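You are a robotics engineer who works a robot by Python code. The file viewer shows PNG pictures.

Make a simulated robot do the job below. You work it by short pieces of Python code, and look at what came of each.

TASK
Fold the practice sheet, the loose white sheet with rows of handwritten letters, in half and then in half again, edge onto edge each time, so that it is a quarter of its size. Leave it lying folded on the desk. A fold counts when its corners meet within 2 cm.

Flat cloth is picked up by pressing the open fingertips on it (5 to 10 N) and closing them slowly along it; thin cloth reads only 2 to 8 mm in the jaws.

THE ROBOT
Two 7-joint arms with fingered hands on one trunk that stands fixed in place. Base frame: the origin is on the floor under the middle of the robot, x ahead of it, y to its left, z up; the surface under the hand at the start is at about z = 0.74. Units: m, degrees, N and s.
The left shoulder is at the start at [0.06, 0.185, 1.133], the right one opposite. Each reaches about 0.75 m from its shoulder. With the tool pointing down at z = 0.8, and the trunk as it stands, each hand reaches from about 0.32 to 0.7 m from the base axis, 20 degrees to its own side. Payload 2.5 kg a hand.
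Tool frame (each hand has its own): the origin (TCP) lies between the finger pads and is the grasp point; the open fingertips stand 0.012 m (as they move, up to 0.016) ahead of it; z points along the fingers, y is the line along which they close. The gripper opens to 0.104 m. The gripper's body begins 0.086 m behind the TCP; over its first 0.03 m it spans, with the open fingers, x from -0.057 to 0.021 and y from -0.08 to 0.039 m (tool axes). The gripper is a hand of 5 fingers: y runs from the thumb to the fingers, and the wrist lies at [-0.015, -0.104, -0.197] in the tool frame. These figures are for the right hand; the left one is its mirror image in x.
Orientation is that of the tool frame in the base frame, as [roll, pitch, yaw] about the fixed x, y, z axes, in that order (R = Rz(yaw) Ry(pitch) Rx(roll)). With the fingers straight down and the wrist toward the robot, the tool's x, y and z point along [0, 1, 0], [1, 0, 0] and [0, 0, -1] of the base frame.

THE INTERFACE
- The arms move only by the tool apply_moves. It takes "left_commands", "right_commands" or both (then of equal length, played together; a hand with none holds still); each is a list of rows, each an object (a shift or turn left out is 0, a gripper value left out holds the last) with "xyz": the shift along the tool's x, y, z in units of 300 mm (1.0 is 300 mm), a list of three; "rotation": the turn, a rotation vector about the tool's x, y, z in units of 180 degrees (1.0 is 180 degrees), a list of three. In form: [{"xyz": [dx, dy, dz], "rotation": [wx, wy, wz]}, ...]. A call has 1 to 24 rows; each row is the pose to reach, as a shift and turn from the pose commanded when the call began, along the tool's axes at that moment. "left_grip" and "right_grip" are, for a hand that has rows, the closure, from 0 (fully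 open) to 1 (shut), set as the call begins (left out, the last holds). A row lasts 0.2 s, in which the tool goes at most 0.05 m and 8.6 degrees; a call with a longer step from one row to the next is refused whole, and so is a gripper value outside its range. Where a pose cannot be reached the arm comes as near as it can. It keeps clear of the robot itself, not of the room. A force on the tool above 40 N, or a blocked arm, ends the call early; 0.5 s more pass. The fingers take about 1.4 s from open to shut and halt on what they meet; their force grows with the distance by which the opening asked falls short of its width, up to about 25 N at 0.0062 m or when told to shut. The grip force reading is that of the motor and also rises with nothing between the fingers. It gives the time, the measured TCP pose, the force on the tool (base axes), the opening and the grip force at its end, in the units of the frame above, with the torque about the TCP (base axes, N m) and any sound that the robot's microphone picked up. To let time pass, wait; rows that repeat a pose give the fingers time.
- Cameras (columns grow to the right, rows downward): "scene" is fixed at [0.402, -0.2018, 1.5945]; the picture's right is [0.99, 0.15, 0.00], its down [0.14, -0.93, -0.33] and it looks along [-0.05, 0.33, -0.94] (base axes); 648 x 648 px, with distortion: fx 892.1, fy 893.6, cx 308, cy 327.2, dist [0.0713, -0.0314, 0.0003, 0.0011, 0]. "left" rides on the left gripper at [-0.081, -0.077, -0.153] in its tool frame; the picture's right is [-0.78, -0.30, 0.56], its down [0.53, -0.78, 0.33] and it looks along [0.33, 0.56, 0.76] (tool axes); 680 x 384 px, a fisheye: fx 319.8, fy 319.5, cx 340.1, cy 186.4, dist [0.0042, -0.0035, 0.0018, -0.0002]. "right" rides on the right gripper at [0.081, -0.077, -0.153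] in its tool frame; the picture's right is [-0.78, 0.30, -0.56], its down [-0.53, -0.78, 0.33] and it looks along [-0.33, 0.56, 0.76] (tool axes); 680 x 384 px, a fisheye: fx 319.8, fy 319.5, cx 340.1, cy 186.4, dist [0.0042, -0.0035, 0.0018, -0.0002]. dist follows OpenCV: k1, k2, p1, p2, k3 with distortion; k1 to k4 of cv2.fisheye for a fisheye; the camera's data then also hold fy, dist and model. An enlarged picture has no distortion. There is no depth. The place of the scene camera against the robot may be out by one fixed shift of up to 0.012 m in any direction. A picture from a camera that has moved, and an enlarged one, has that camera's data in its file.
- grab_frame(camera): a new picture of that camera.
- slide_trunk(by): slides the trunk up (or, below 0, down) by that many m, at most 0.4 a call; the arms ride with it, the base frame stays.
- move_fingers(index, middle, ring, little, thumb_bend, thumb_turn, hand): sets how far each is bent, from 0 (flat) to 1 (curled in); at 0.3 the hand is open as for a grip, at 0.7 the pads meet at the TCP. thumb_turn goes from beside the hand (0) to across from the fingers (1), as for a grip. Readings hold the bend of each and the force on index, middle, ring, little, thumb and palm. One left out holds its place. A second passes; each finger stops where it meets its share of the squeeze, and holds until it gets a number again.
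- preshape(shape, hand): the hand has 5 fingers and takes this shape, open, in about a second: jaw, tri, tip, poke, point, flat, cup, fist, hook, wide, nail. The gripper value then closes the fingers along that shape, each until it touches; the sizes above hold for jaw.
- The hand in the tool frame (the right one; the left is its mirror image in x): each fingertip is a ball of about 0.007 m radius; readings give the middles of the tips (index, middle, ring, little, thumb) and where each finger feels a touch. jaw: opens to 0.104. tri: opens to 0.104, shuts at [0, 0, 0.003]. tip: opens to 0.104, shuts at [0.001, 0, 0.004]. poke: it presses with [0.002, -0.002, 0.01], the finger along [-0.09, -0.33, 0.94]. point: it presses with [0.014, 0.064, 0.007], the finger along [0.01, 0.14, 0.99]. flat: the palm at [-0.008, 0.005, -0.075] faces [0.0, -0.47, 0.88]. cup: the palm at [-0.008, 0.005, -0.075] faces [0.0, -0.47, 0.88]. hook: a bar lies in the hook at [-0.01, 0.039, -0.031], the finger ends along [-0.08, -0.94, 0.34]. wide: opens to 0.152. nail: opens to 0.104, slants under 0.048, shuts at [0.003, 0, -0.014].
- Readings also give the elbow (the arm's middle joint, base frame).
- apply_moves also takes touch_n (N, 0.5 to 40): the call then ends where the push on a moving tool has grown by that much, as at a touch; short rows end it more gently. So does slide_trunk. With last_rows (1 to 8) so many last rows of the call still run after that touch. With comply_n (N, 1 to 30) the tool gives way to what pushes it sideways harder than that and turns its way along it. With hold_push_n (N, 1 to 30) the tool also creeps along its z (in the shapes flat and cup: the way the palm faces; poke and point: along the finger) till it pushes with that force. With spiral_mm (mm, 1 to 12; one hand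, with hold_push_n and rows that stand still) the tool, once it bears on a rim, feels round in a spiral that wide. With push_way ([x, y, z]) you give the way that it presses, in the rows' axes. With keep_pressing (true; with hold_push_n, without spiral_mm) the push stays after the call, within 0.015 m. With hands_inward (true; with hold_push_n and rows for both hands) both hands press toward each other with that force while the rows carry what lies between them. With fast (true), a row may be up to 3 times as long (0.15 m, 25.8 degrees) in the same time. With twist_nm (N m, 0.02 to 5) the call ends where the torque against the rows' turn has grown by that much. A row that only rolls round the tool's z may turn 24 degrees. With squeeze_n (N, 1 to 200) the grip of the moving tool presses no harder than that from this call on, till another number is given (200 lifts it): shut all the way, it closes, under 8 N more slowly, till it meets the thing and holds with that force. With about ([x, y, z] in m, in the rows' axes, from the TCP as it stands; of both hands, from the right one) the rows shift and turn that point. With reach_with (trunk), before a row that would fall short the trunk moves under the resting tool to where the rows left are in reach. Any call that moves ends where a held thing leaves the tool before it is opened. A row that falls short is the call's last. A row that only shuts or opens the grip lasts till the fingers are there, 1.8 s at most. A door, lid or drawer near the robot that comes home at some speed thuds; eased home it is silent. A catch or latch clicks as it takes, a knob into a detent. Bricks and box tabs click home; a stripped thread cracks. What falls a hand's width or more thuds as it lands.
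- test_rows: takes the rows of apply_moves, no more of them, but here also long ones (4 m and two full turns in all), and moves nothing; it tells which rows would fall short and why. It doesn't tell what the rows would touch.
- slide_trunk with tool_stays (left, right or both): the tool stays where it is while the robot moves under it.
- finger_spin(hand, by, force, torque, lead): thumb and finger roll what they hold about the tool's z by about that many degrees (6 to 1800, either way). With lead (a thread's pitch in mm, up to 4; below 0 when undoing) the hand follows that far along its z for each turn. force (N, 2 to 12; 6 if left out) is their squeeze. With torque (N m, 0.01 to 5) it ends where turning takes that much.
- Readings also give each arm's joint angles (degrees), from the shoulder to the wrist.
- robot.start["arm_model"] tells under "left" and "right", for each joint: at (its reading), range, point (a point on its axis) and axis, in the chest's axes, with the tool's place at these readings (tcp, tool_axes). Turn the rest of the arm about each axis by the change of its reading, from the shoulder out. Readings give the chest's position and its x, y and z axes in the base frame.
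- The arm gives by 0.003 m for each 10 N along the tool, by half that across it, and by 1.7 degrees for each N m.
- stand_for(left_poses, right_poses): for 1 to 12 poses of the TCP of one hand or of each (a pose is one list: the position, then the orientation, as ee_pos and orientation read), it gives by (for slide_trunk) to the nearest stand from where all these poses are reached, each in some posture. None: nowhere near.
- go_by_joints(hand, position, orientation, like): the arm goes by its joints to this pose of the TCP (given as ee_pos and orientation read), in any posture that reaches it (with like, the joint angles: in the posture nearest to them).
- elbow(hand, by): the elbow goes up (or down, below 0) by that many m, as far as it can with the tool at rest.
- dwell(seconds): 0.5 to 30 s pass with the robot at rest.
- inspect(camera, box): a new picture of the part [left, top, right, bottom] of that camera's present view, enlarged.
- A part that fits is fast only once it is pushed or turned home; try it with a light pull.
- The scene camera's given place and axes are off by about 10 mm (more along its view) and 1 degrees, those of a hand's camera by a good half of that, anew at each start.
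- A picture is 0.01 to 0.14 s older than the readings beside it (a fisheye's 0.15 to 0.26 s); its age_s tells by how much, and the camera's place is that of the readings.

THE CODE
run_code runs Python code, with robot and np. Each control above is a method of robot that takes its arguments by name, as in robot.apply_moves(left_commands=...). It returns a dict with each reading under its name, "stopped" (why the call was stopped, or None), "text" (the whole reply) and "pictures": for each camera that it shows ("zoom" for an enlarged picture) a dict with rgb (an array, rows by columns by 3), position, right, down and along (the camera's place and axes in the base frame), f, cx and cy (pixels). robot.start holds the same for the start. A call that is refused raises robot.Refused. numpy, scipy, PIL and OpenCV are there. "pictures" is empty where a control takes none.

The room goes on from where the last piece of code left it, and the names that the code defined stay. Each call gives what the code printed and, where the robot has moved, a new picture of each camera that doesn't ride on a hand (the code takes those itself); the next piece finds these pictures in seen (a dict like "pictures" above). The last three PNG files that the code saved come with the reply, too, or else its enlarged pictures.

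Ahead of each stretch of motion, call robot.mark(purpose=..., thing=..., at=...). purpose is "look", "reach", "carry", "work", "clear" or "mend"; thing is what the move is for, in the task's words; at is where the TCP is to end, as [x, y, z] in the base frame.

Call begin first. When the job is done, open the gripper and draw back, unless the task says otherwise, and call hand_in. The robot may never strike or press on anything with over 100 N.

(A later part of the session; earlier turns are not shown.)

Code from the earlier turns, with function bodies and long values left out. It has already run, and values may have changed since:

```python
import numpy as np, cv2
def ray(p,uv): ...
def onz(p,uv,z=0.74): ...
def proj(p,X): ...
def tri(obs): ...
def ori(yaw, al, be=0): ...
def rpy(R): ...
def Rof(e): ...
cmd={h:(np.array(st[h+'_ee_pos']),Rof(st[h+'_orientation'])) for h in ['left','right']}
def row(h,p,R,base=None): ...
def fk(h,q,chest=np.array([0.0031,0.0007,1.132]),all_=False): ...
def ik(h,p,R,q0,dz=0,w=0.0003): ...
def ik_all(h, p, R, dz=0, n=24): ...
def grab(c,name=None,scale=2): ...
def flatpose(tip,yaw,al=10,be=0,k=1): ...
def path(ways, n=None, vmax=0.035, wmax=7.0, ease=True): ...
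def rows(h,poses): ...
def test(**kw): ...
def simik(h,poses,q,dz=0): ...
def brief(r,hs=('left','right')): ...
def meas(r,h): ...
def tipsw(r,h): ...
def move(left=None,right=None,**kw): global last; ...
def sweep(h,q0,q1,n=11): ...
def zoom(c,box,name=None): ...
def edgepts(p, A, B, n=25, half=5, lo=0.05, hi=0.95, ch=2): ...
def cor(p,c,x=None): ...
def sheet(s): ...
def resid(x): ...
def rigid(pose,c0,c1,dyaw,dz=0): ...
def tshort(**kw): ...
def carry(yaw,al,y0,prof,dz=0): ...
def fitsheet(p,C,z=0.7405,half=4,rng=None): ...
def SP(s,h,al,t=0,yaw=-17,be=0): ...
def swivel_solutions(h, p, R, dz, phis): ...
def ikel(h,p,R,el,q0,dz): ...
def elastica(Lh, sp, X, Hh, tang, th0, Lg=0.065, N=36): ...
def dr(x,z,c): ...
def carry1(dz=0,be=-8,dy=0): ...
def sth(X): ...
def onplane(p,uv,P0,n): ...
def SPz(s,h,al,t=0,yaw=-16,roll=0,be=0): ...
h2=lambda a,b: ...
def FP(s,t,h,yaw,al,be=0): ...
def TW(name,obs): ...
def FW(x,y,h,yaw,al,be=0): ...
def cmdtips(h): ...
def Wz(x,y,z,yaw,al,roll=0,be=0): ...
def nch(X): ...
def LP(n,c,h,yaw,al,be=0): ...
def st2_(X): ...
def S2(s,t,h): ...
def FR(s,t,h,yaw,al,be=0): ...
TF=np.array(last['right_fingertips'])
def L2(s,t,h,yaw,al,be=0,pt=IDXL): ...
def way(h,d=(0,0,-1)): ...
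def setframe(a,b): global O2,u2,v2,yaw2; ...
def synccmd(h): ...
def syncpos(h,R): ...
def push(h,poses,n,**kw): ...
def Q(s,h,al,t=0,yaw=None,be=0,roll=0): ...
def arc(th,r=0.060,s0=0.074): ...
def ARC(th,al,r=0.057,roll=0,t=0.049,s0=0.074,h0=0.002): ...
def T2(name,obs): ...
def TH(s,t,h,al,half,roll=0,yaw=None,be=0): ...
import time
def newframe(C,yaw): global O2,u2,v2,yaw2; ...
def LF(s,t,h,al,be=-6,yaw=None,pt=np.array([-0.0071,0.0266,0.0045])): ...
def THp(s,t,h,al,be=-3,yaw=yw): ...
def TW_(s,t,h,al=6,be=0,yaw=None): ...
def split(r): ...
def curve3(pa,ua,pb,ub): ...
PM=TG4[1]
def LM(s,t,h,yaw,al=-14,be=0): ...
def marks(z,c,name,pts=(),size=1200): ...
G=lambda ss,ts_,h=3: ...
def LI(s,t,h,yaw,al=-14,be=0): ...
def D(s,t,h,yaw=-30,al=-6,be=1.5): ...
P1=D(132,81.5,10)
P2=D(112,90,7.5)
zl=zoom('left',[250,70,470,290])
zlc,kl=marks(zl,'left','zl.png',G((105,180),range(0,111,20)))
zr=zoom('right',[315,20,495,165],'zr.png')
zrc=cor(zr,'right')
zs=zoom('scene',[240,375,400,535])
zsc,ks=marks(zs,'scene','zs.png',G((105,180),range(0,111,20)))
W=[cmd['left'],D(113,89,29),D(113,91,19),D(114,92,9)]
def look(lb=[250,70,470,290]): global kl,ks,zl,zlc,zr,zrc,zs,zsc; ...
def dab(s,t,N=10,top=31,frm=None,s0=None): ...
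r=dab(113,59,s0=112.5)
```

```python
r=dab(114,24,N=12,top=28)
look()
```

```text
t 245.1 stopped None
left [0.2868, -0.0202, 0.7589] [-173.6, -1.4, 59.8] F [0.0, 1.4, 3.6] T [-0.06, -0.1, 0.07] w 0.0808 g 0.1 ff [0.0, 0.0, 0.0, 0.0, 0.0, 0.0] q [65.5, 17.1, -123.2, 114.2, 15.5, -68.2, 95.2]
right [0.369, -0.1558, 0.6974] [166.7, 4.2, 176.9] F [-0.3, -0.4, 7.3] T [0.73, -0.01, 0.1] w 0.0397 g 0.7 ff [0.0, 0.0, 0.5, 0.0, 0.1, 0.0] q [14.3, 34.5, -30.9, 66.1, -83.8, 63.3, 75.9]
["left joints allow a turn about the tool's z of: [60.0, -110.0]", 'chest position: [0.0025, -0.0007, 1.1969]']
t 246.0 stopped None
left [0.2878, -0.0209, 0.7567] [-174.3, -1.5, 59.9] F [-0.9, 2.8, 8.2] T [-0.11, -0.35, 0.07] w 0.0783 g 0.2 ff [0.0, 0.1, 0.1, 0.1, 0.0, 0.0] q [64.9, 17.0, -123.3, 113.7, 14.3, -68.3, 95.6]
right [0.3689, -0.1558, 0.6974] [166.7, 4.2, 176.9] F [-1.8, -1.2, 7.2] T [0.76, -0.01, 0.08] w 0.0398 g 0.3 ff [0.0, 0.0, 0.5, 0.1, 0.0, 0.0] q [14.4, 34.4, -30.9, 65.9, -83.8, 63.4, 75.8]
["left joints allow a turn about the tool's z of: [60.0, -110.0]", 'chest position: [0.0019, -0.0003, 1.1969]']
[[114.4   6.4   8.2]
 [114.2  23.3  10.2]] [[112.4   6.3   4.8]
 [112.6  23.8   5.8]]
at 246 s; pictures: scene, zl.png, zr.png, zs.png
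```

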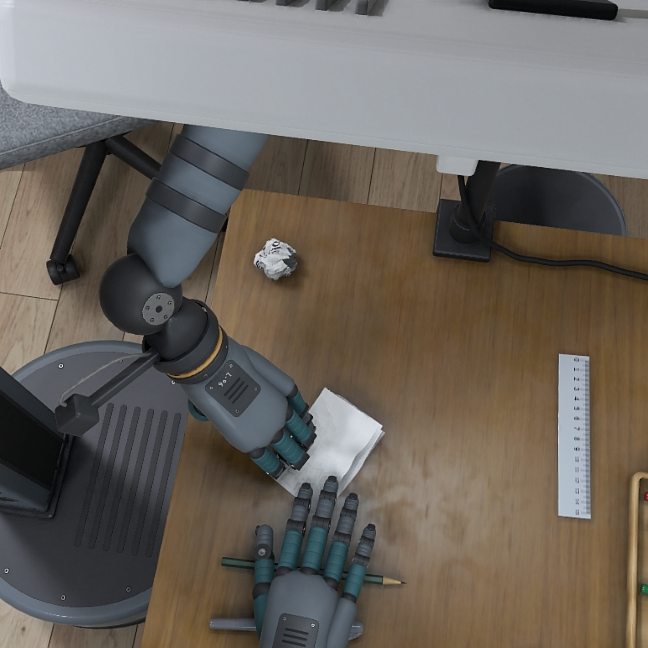

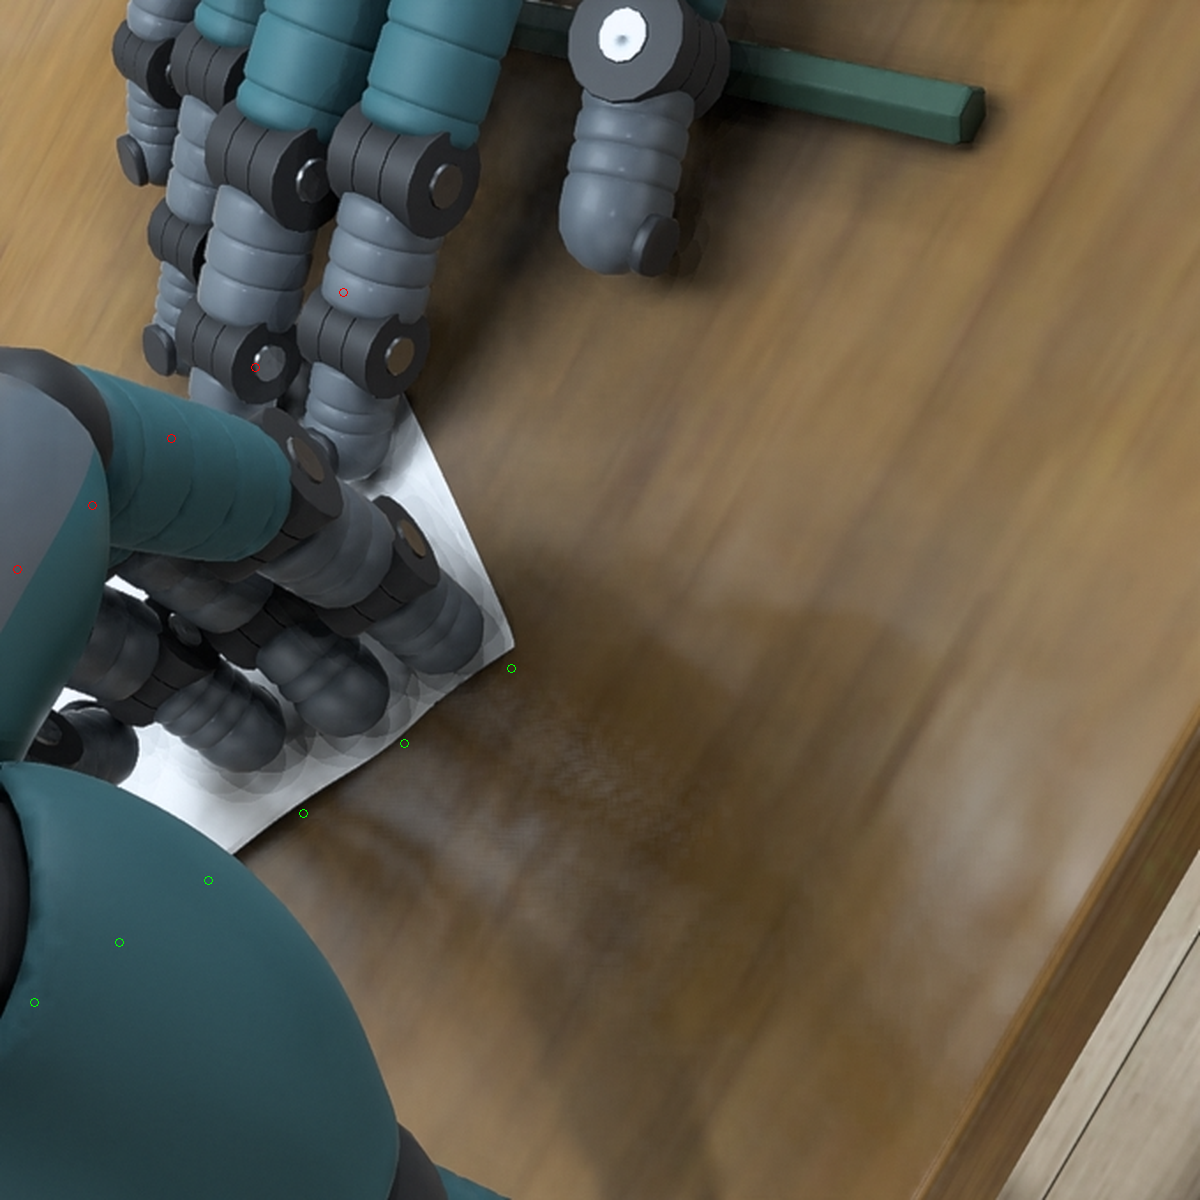

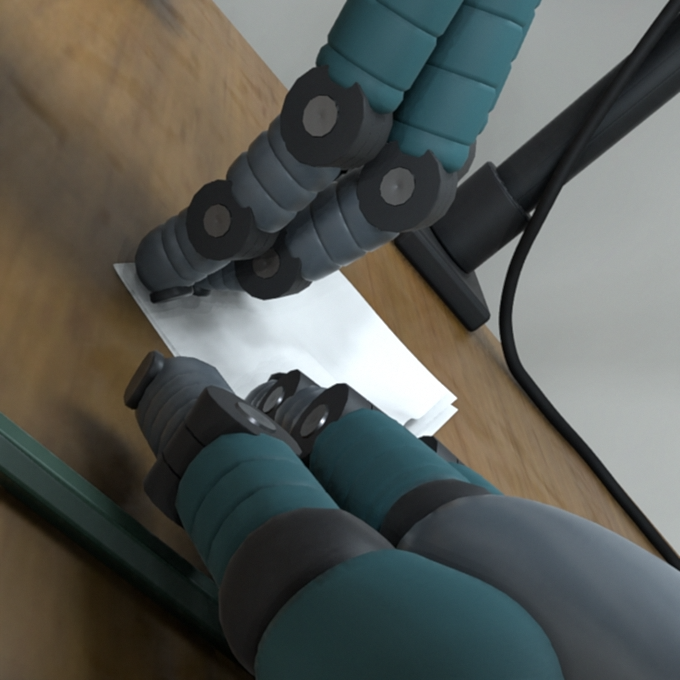

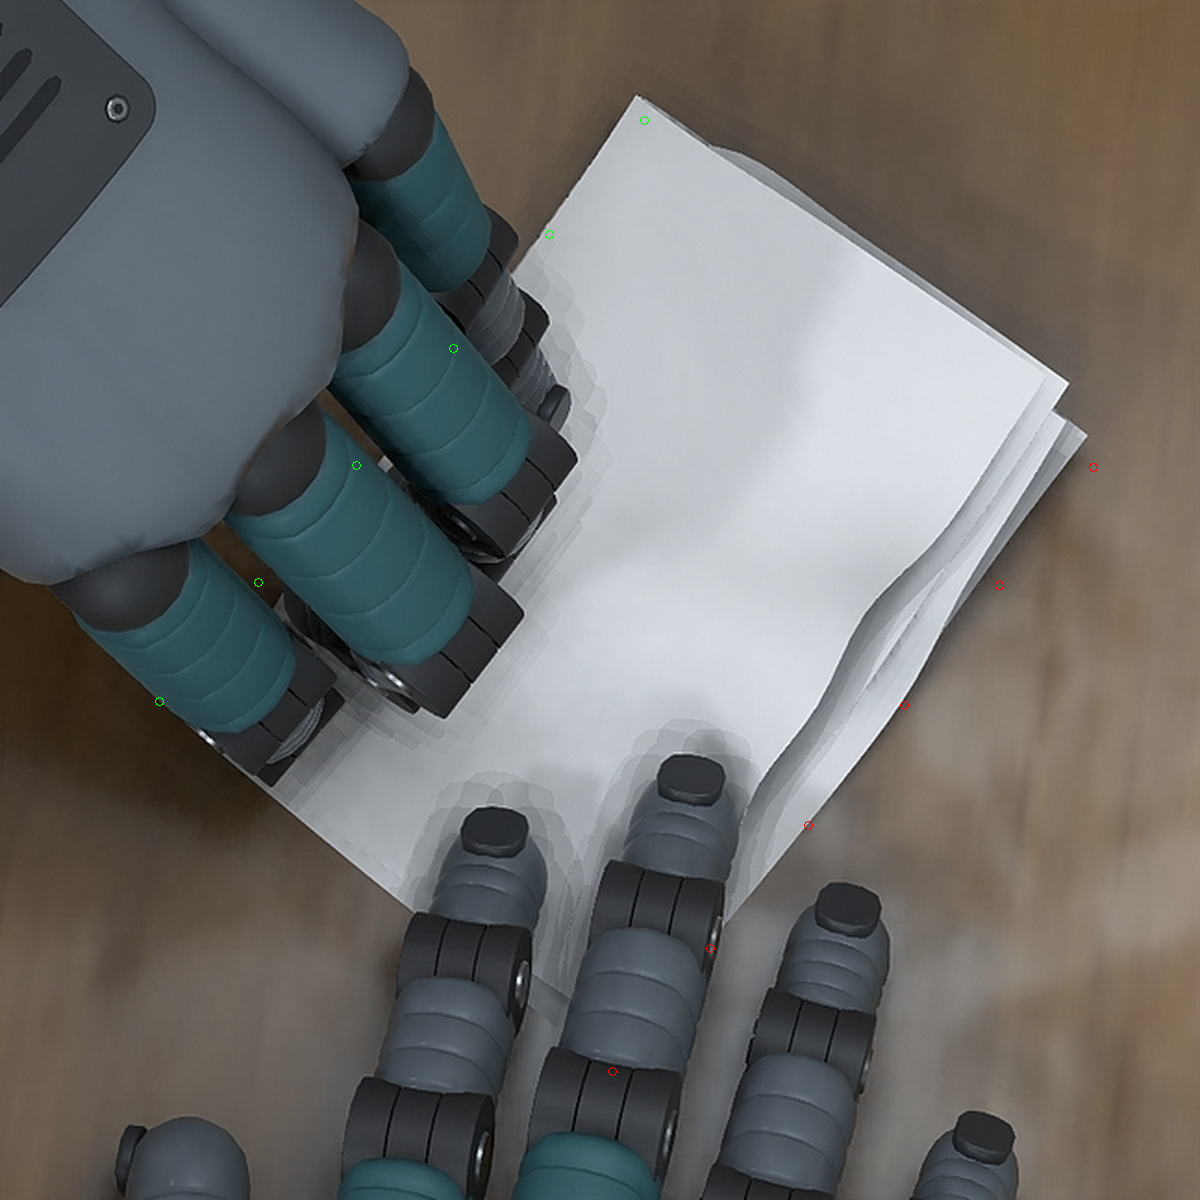

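```python
c=st2_(cmd['left'][0]+cmd['left'][1]@PM)[0]
W=[cmd['left'],D(c[0]+0.5,c[1],20),D(116,45,42),D(120,92,50)]
PL=path(W,n=7);print(tshort(left=PL))
robot.mark(purpose='clear',thing='second fold of the practice sheet',at=[float(x) for x in W[-1][0]])
r=move(left=PL)
time.sleep(0.6)
look([270,70,490,290])
```

```text
every row is in reach
t 247.9 stopped None
left [0.3255, 0.0366, 0.7976] [-173.5, -1.3, 59.7] F [0.0, -0.6, 0.4] T [0.01, 0.0, -0.01] w 0.0803 g 0.1 ff [0.0, 0.0, 0.0, 0.0, 0.0, 0.0] q [76.0, 30.9, -123.3, 121.5, 21.2, -60.1, 88.1]
right [0.3691, -0.1557, 0.6974] [166.6, 4.2, 176.9] F [-0.9, -1.7, 7.4] T [0.74, -0.06, 0.06] w 0.0397 g 0.3 ff [0.1, 0.0, 0.5, 0.0, 0.1, 0.0] q [14.2, 34.5, -30.8, 66.3, -83.8, 63.4, 76.0]
["left joints allow a turn about the tool's z of: [40.0, -110.0]", 'chest position: [0.0022, -0.0004, 1.1949]']
at 248 s; pictures: scene, zl.png, zr.png, zs.png
```

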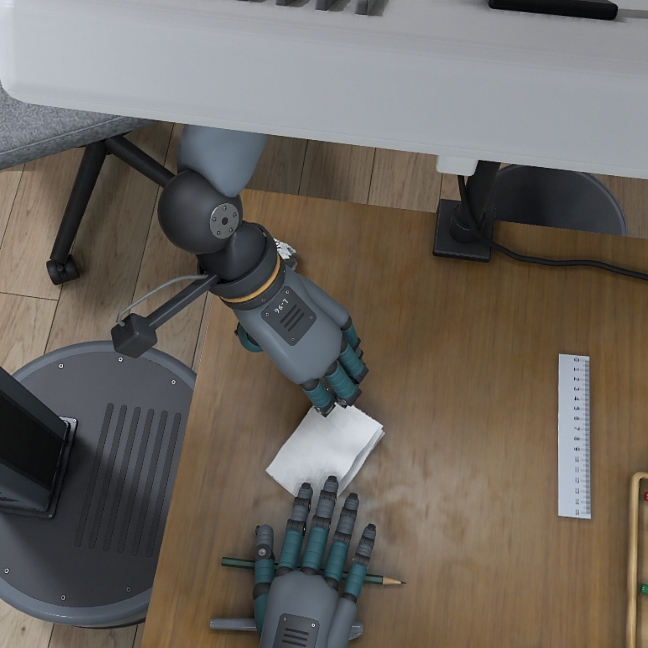

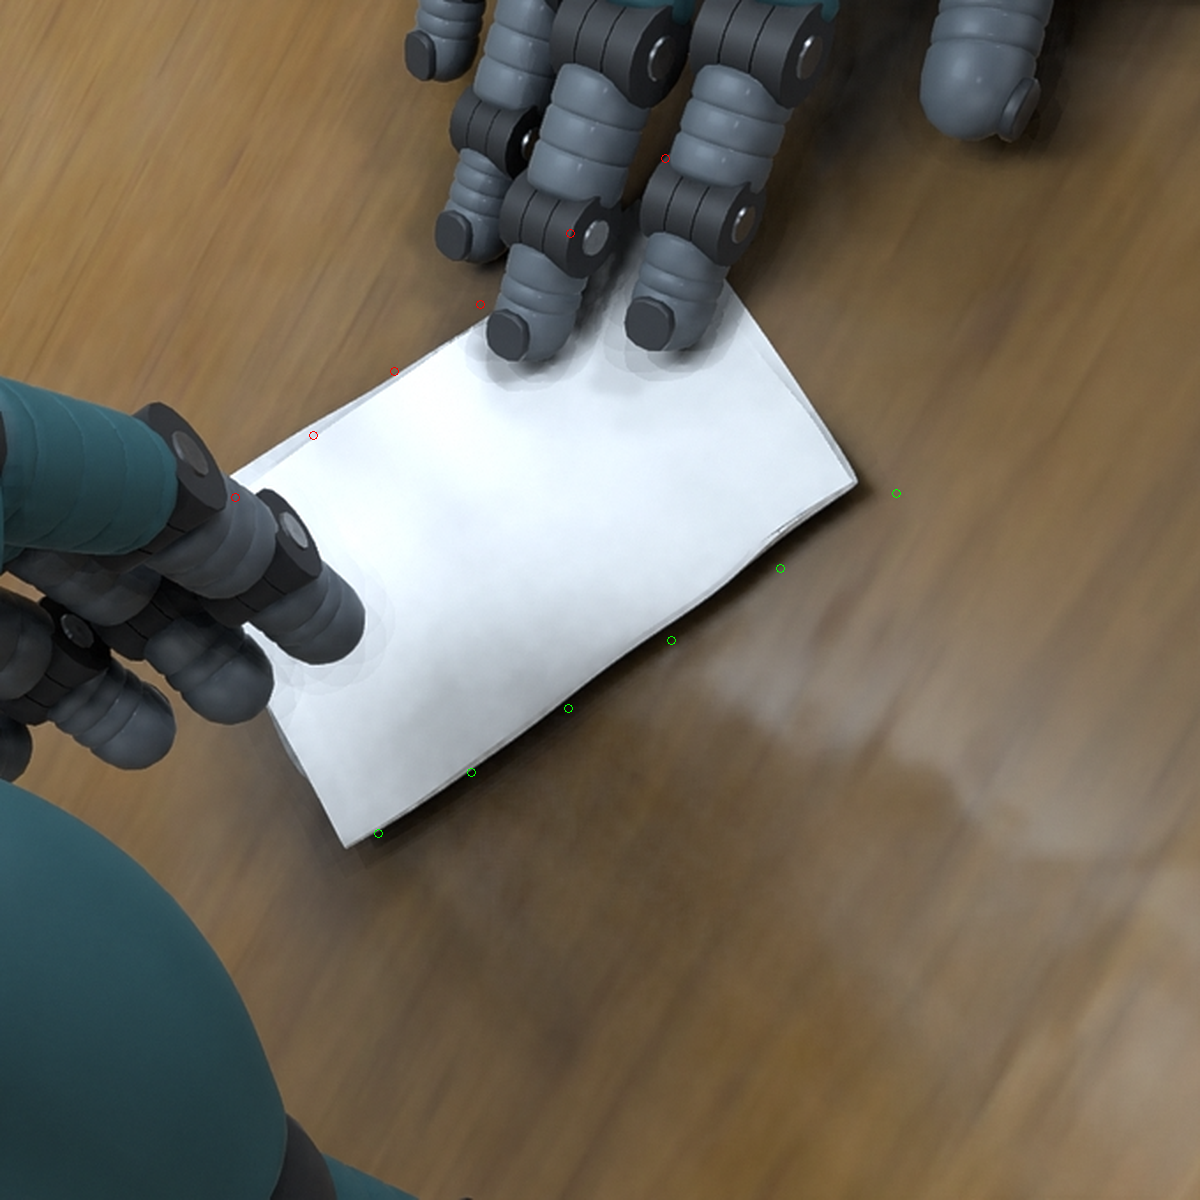

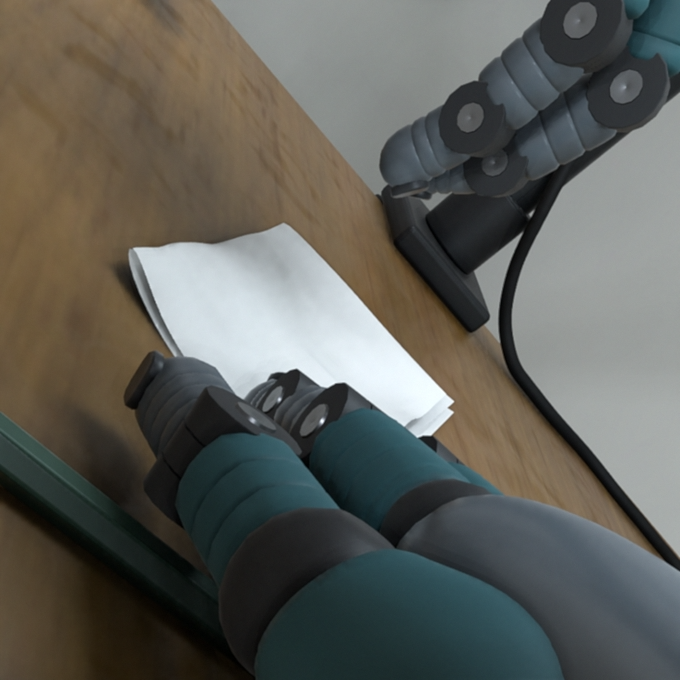

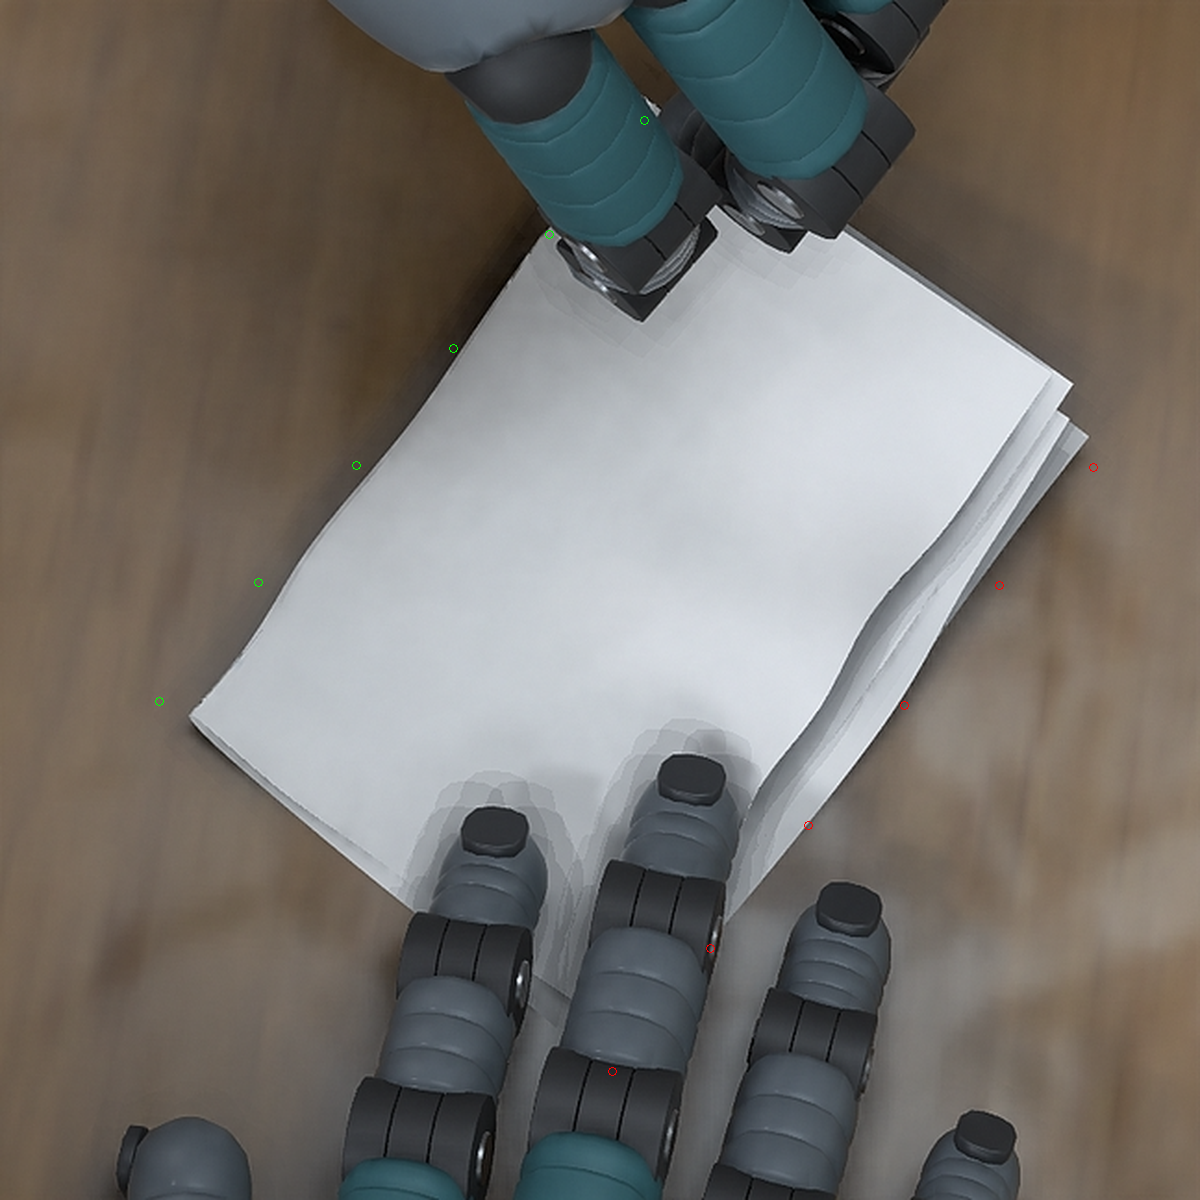

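```python
z3=zoom('right',[405,105,455,155],'zr.png');z3c=cor(z3,'right')
z2=zoom('scene',[360,405,400,445],'zs.png');z2c=cor(z2,'scene')
T2('HL',[(zlc,np.array((346,848))/kl),(zrc,(285,223))])
T2('L3?',[(zsc,np.array((1073,384))/ks),(zrc,(455,401))])
T2('L2?',[(zsc,np.array((1068,420))/ks),(zrc,(454,411))])
```

```text
HL [103.2 103.3  10.3] [0.4 0.4]
L3? [172.7 103.2  19.9] [0.2 0.2]
L2? [174.9  99.3  19. ] [0.3 0.3]
at 248 s; pictures: zr.png, zs.png
```

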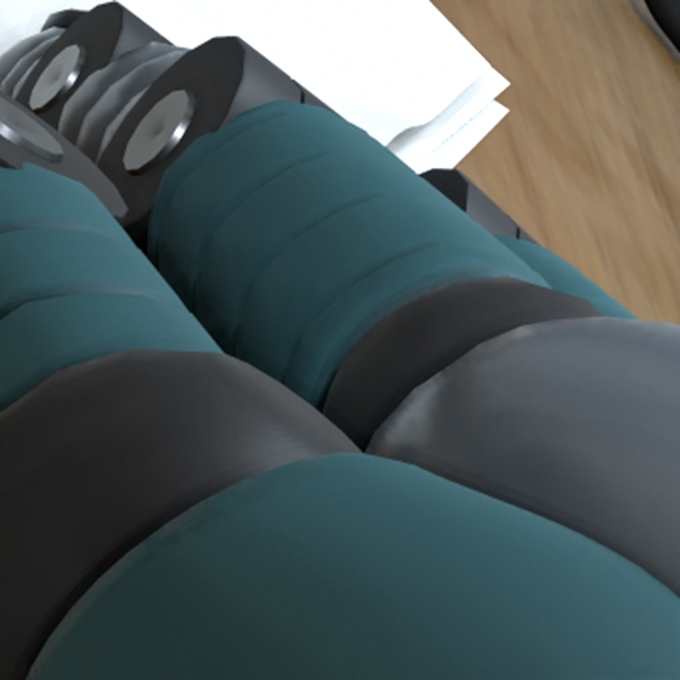

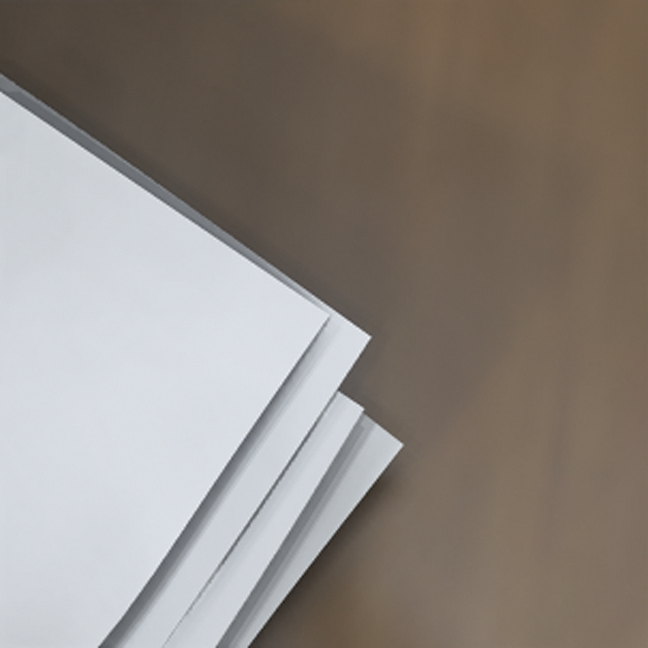

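```python
Rr=ori(87,12,-4);syncpos('right',Rr);c=st2_(cmd['right'][0]+Rr@TF[1])[0];print(c)
W=[FR(0.168,0.0285,0.011,87,12,-4),FR(0.168,0.028,0.024,87,12,-4),FR(0.176,0.010,0.040,87,12,-4),FR(0.198,-0.012,0.036,90,12,-4)]
PR=[W[0]]+path(W,n=6);print(tshort(right=PR))
robot.mark(purpose='clear',thing='practice sheet',at=[float(x) for x in W[-1][0]])
r=move(right=PR)
time.sleep(0.8)
print(st2_(tipsw(r,'right')))
look([270,70,490,290])
```

```text
[167.6  26.9  -3. ]
every row is in reach
t 249.0 stopped stopped in row 4 (right hand): the held thing left the tool; the commanded pose is now the measured one
left [0.3257, 0.0362, 0.7975] [-173.5, -1.4, 59.7] F [-0.4, 0.2, -0.3] T [-0.01, 0.0, -0.01] w 0.0803 g 0.1 ff [0.0, 0.1, 0.0, 0.1, 0.0, 0.0] q [76.0, 30.8, -123.3, 121.6, 21.1, -60.4, 88.2]
right [0.3678, -0.1566, 0.7213] [168.2, 4.0, 176.9] F [0.0, -0.5, 0.5] T [0.01, 0.03, -0.03] w 0.0391 g 0.1 ff [0.0, 0.0, 0.0, 0.0, 0.0, 0.0] q [13.2, 38.6, -31.4, 75.3, -85.4, 62.5, 83.8]
["right joints allow a turn about the tool's z of: [90.0, -220.0]", 'chest position: [0.0023, -0.0006, 1.1955]', 'stopped in row 4 (right hand): the held thing left the tool; the commanded pose is now the measured one']
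[[153.    7.7  25.6]
 [168.5  27.9  24.2]
 [192.3  30.1  28.3]
 [222.4  17.1  37.7]
 [146.5 -43.6  36.6]]
at 249 s; pictures: scene, zl.png, zr.png, zs.png
```

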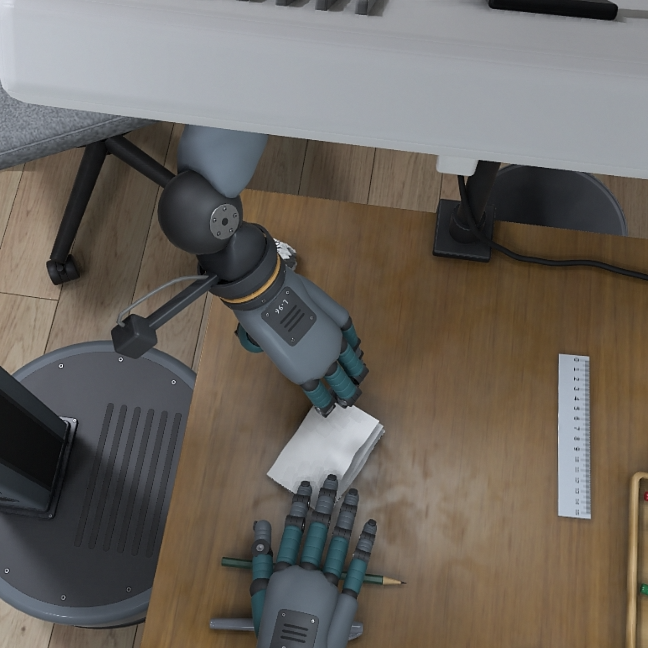

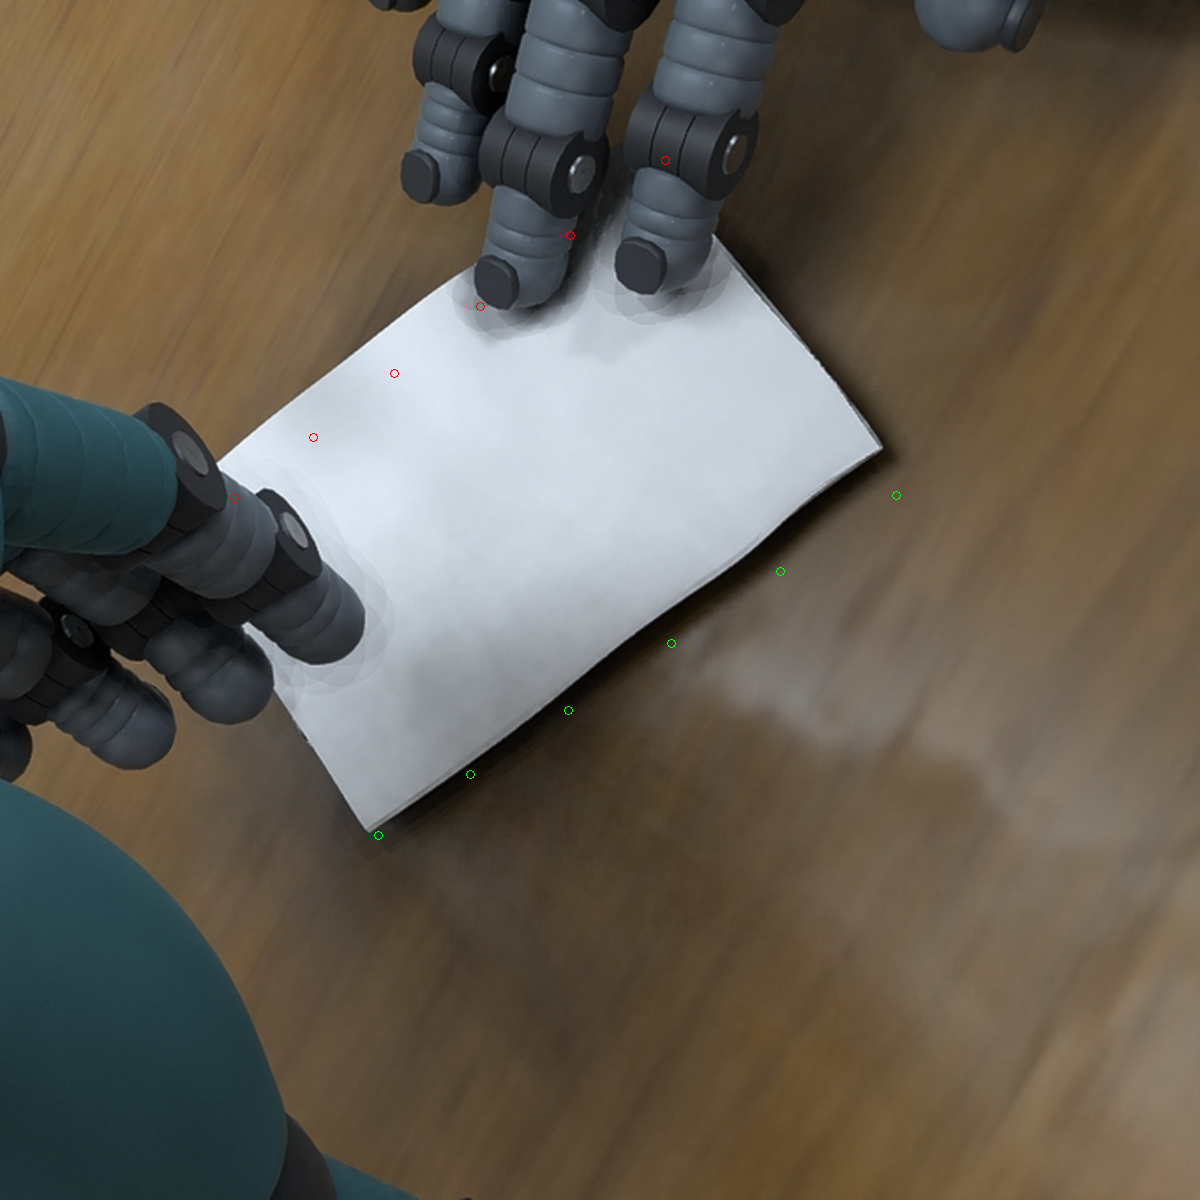

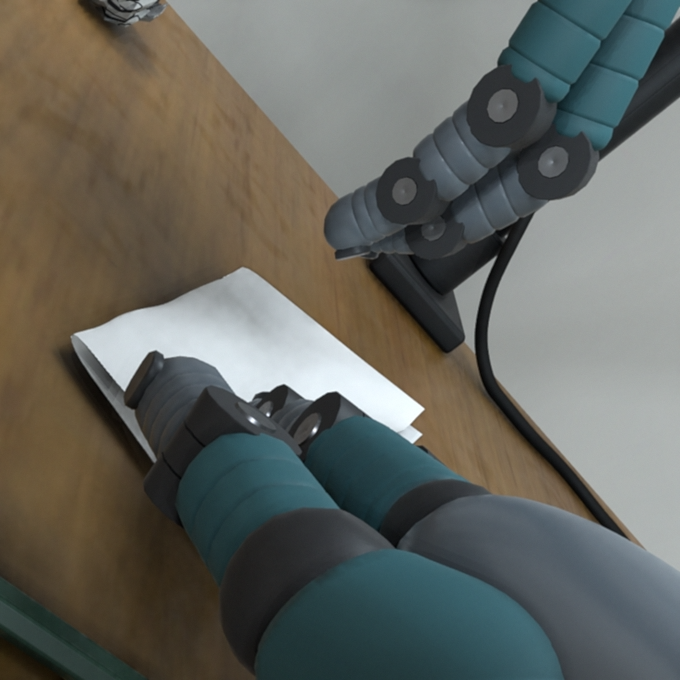

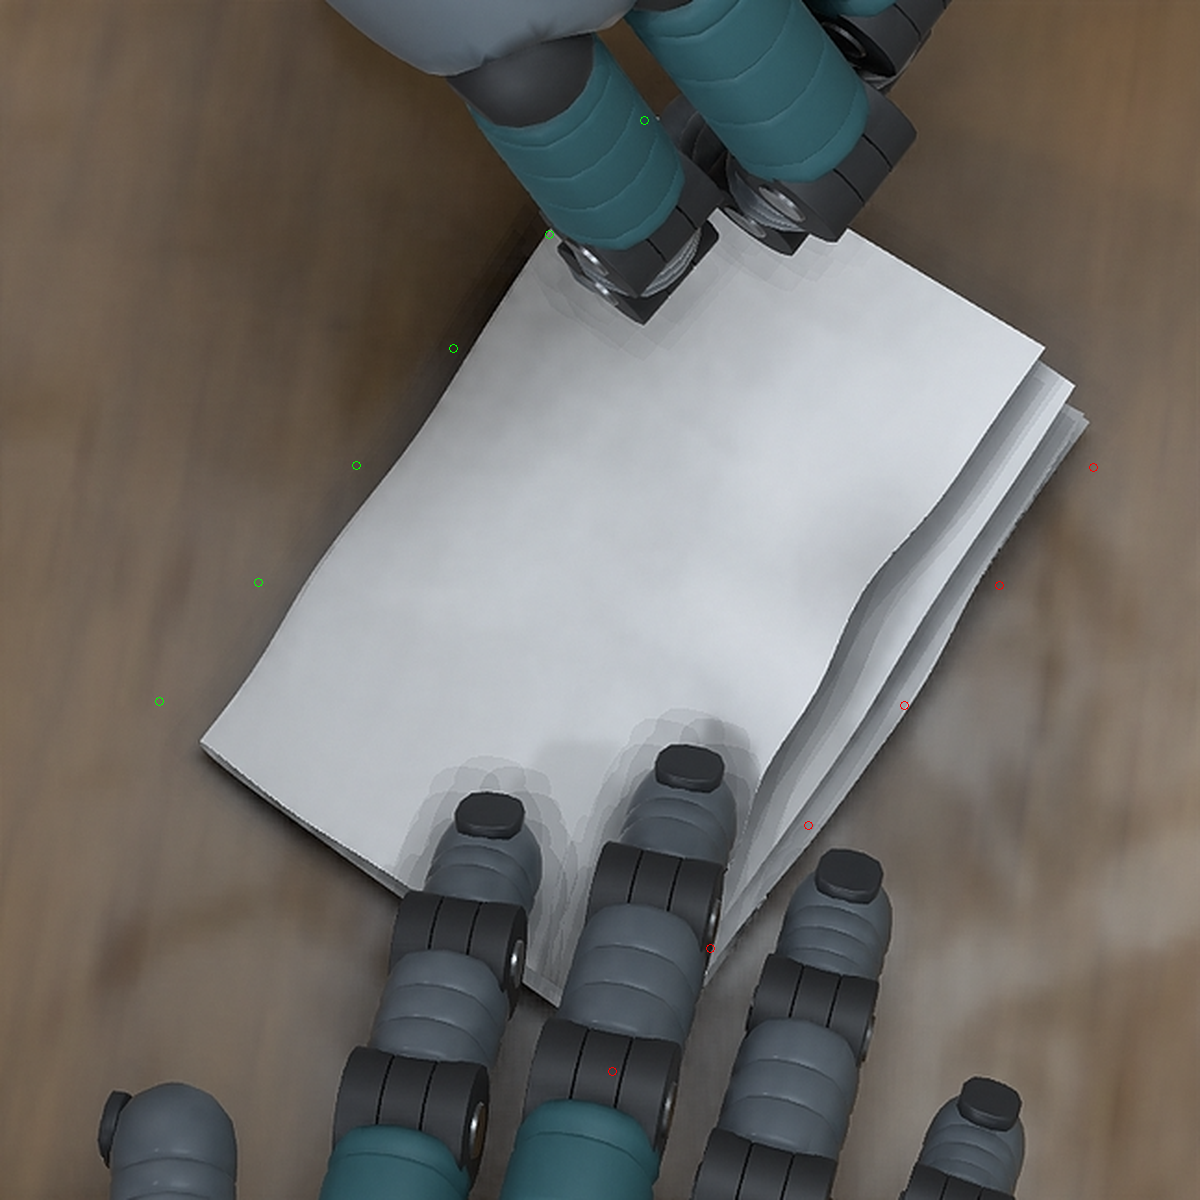

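```python
syncpos('right',Rr)
W=[cmd['right'],FR(0.169,0.027,0.040,87,12,-4),FR(0.180,0.006,0.046,88,12,-4),FR(0.204,-0.018,0.030,92,12,-4)]
PR=path(W,n=6);print(tshort(right=PR))
r=move(right=PR)
time.sleep(0.8)
print(st2_(tipsw(r,'right')))
look([270,70,490,290]);zr=zoom('right',[305,10,465,140],'zr.png');zrc=cor(zr,'right')
```

```text
every row is in reach
t 250.5 stopped None
left [0.326, 0.0361, 0.7974] [-173.5, -1.4, 59.7] F [0.7, -0.2, 0.0] T [0.02, 0.03, -0.02] w 0.0803 g 0.0 ff [0.1, 0.0, 0.0, 0.0, 0.0, 0.0] q [76.0, 30.9, -123.3, 121.6, 21.1, -60.4, 88.3]
right [0.3872, -0.2153, 0.727] [168.3, 3.9, -177.9] F [0.6, -0.6, -1.0] T [0.03, -0.04, 0.02] w 0.0391 g 0.0 ff [0.0, 0.0, 0.1, 0.0, 0.1, 0.1] q [21.8, 39.4, -31.0, 59.9, -80.8, 74.5, 70.9]
["right joints allow a turn about the tool's z of: [60.0, -220.0]", 'chest position: [0.0028, -0.001, 1.1955]']
[[193.  -38.4  31.1]
 [206.6 -16.9  29.7]
 [230.  -12.5  33.8]
 [261.2 -22.7  43.2]
 [191.2 -90.   42.3]]
at 250 s; pictures: scene, zl.png, zs.png, zr.png
```

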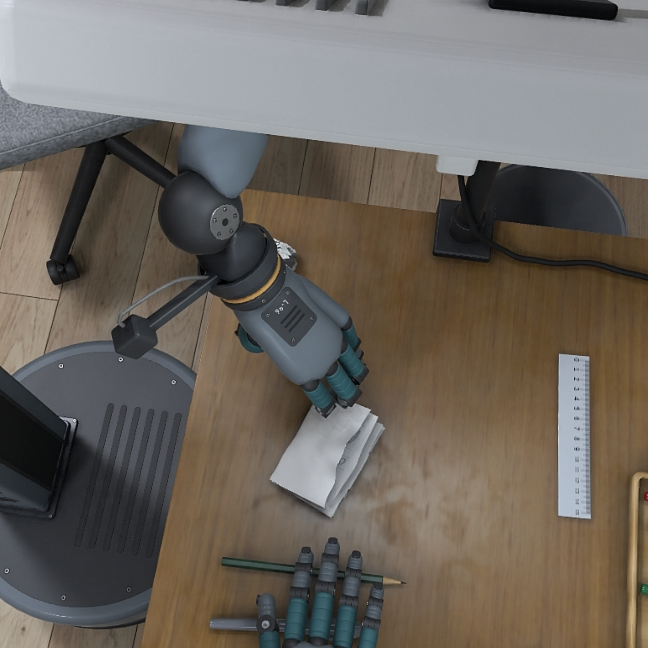

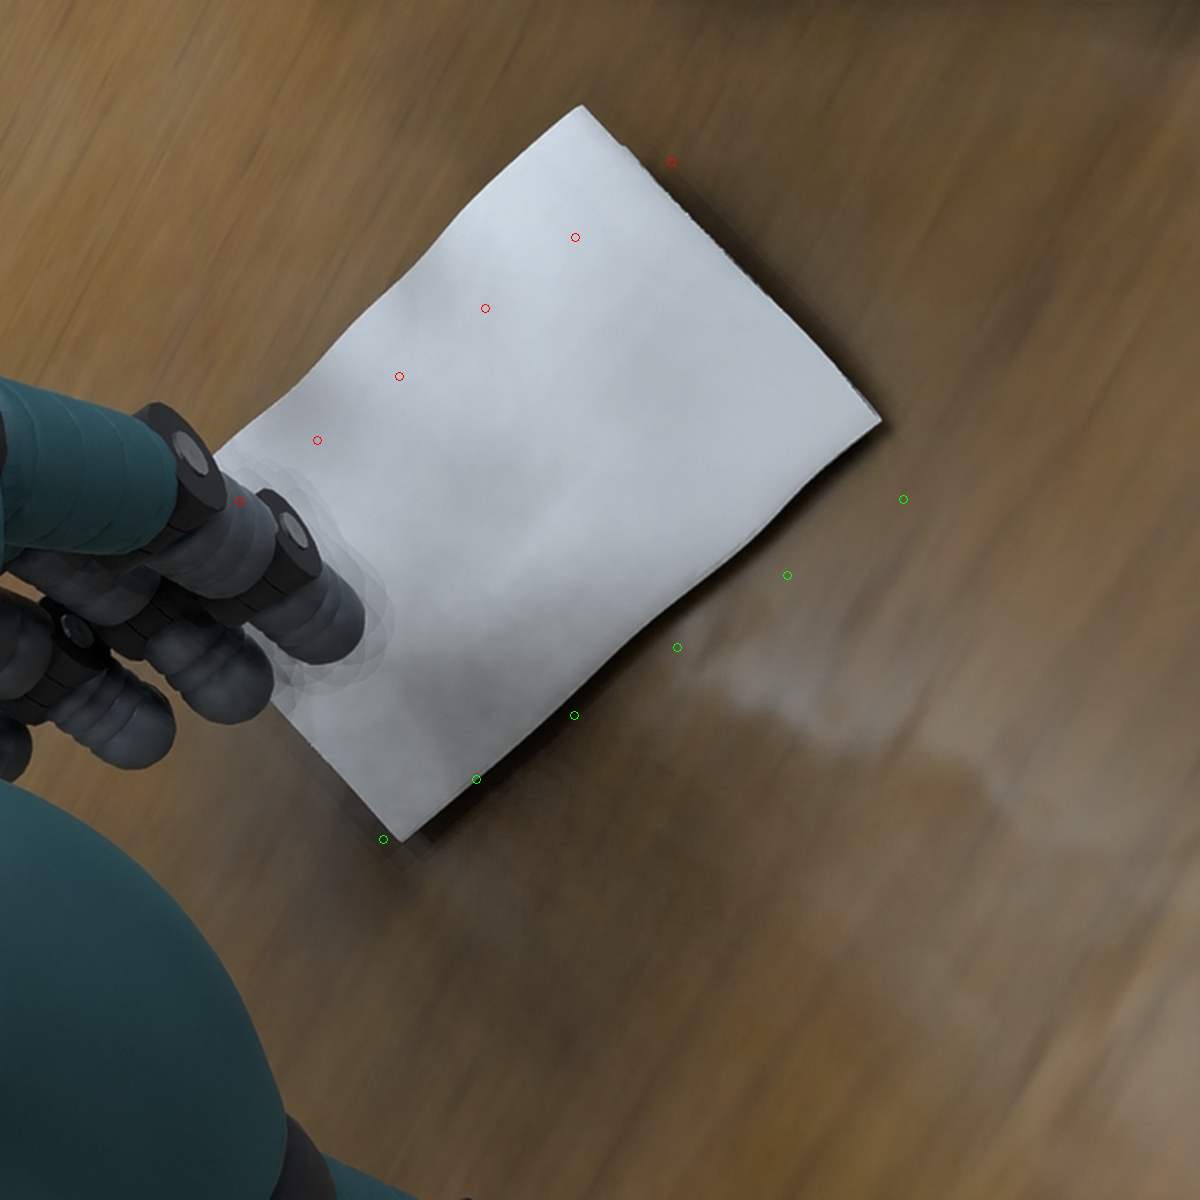

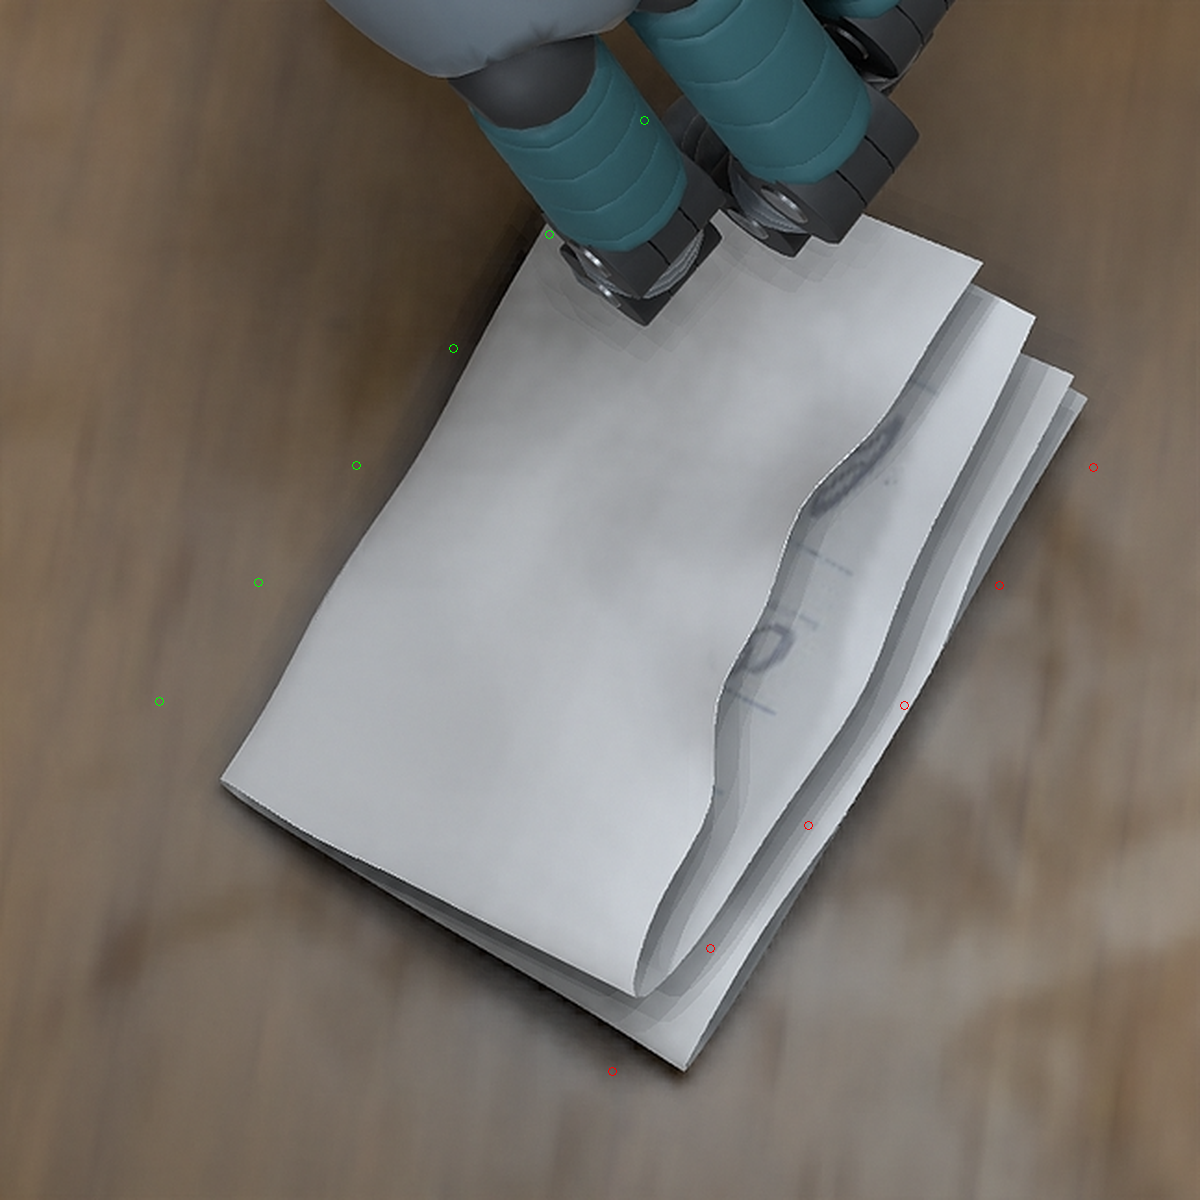

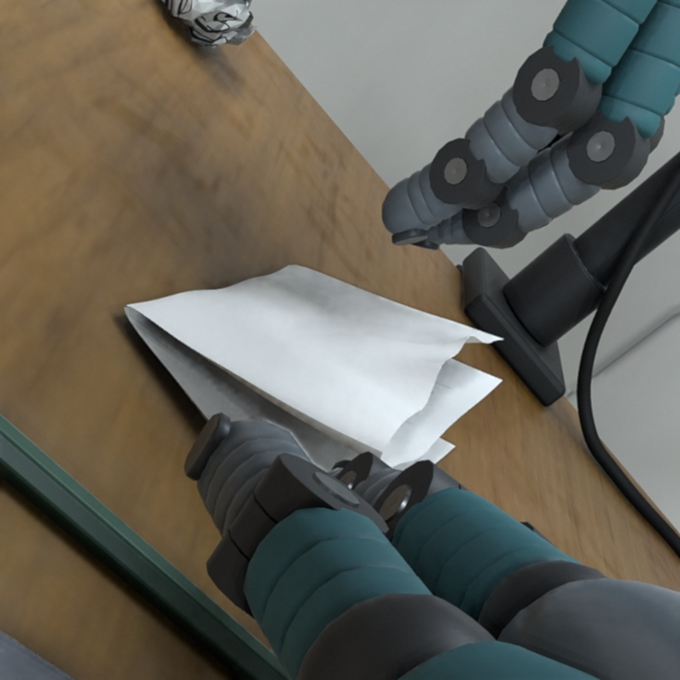

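```python
A=lambda *a:np.array(a,float)
for n,a,b in [('L4',(983,263),(503,339)),('L3',(1035,317),(502,380)),('L2',(1074,376),(455,447))]:
    T2(n,[(zsc,A(*a)/ks),(zrc,b)])
T2('TR',[(zsc,A(637,996)/ks),(zrc,(384,458)),(zlc,A(582,104)/kl)])
H=T2('HR',[(zsc,A(221,780)/ks),(zrc,(126,307)),(zlc,A(882,420)/kl)])
HL=T2('HL',[(zrc,(293,265)),(zlc,A(402,842)/kl)])
print(st2_(onz(zsc,A((1088,399),(686,1071))/ks,0.7392+0.003)))
print('hinge',curve3(zsc,A((221,780),(280,685),(335,585),(400,485),(470,360),(545,228))/ks,zlc,A((882,420),(810,480),(740,548),(660,615),(560,703),(470,785),(402,842))/kl))
print('L4 far',curve3(zsc,A((637,990),(665,895),(712,800),(720,705),(770,595),(805,505),(880,425),(983,263))/ks,zrc,A((384,455),(400,425),(425,405),(440,372),(455,352),(468,340),(485,343),(503,339))))
print('L3 far',curve3(zsc,A((650,992),(720,910),(790,800),(860,700),(905,585),(970,460),(1035,317))/ks,zrc,A((388,465),(405,465),(425,450),(445,430),(470,410),(502,380))))
z3=zoom('right',[325,55,395,125],'zr.png')
```

```text
L4 [157.2 103.5  41.2] [0.4 0.4]
L3 [165.9 103.6  35.2] [0.4 0.4]
L2 [172.3 105.6  14.1] [0.5 0.5]
TR [180.4   5.8  28.5] [1.5 1.4 0.7]
HR [118.5  -3.1   1.2] [1.2 1.  0.8]
HL [102.1  95.9   6.3] [0.7 0.7]
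[[173.9 106.9   3. ]
 [187.2   6.    3. ]]
hinge [[117.7  -2.6   2.7   0.1]
 [115.8  11.4   3.1   0.2]
 [112.9  26.    3.1   0. ]
 [111.1  41.5   2.9   0.1]
 [107.8  60.    4.    0.1]
 [104.3  80.    4.4   0.1]]
L4 far [[179.    6.3  33.4   0. ]
 [175.2  16.5  40.5   0. ]
 [172.1  29.7  37.4   0. ]
 [166.5  38.   46.4   0. ]
 [162.8  52.9  44.8   0.4]
 [159.4  65.1  42.    1.6]
 [158.1  81.6  28.9   0. ]
 [156.6 103.9  39.6   0. ]]
L3 far [[183.7   4.3  57.    2.1]
 [182.5  17.8  51.2   0. ]
 [179.9  35.1  41.1   0. ]
 [176.3  54.9  14.5   0. ]
 [174.   65.8  36.7   0. ]
 [170.4  83.7  35.4   0. ]
 [165.9 103.6  35.2   0.9]]
at 250 s; pictures: zr.png
```

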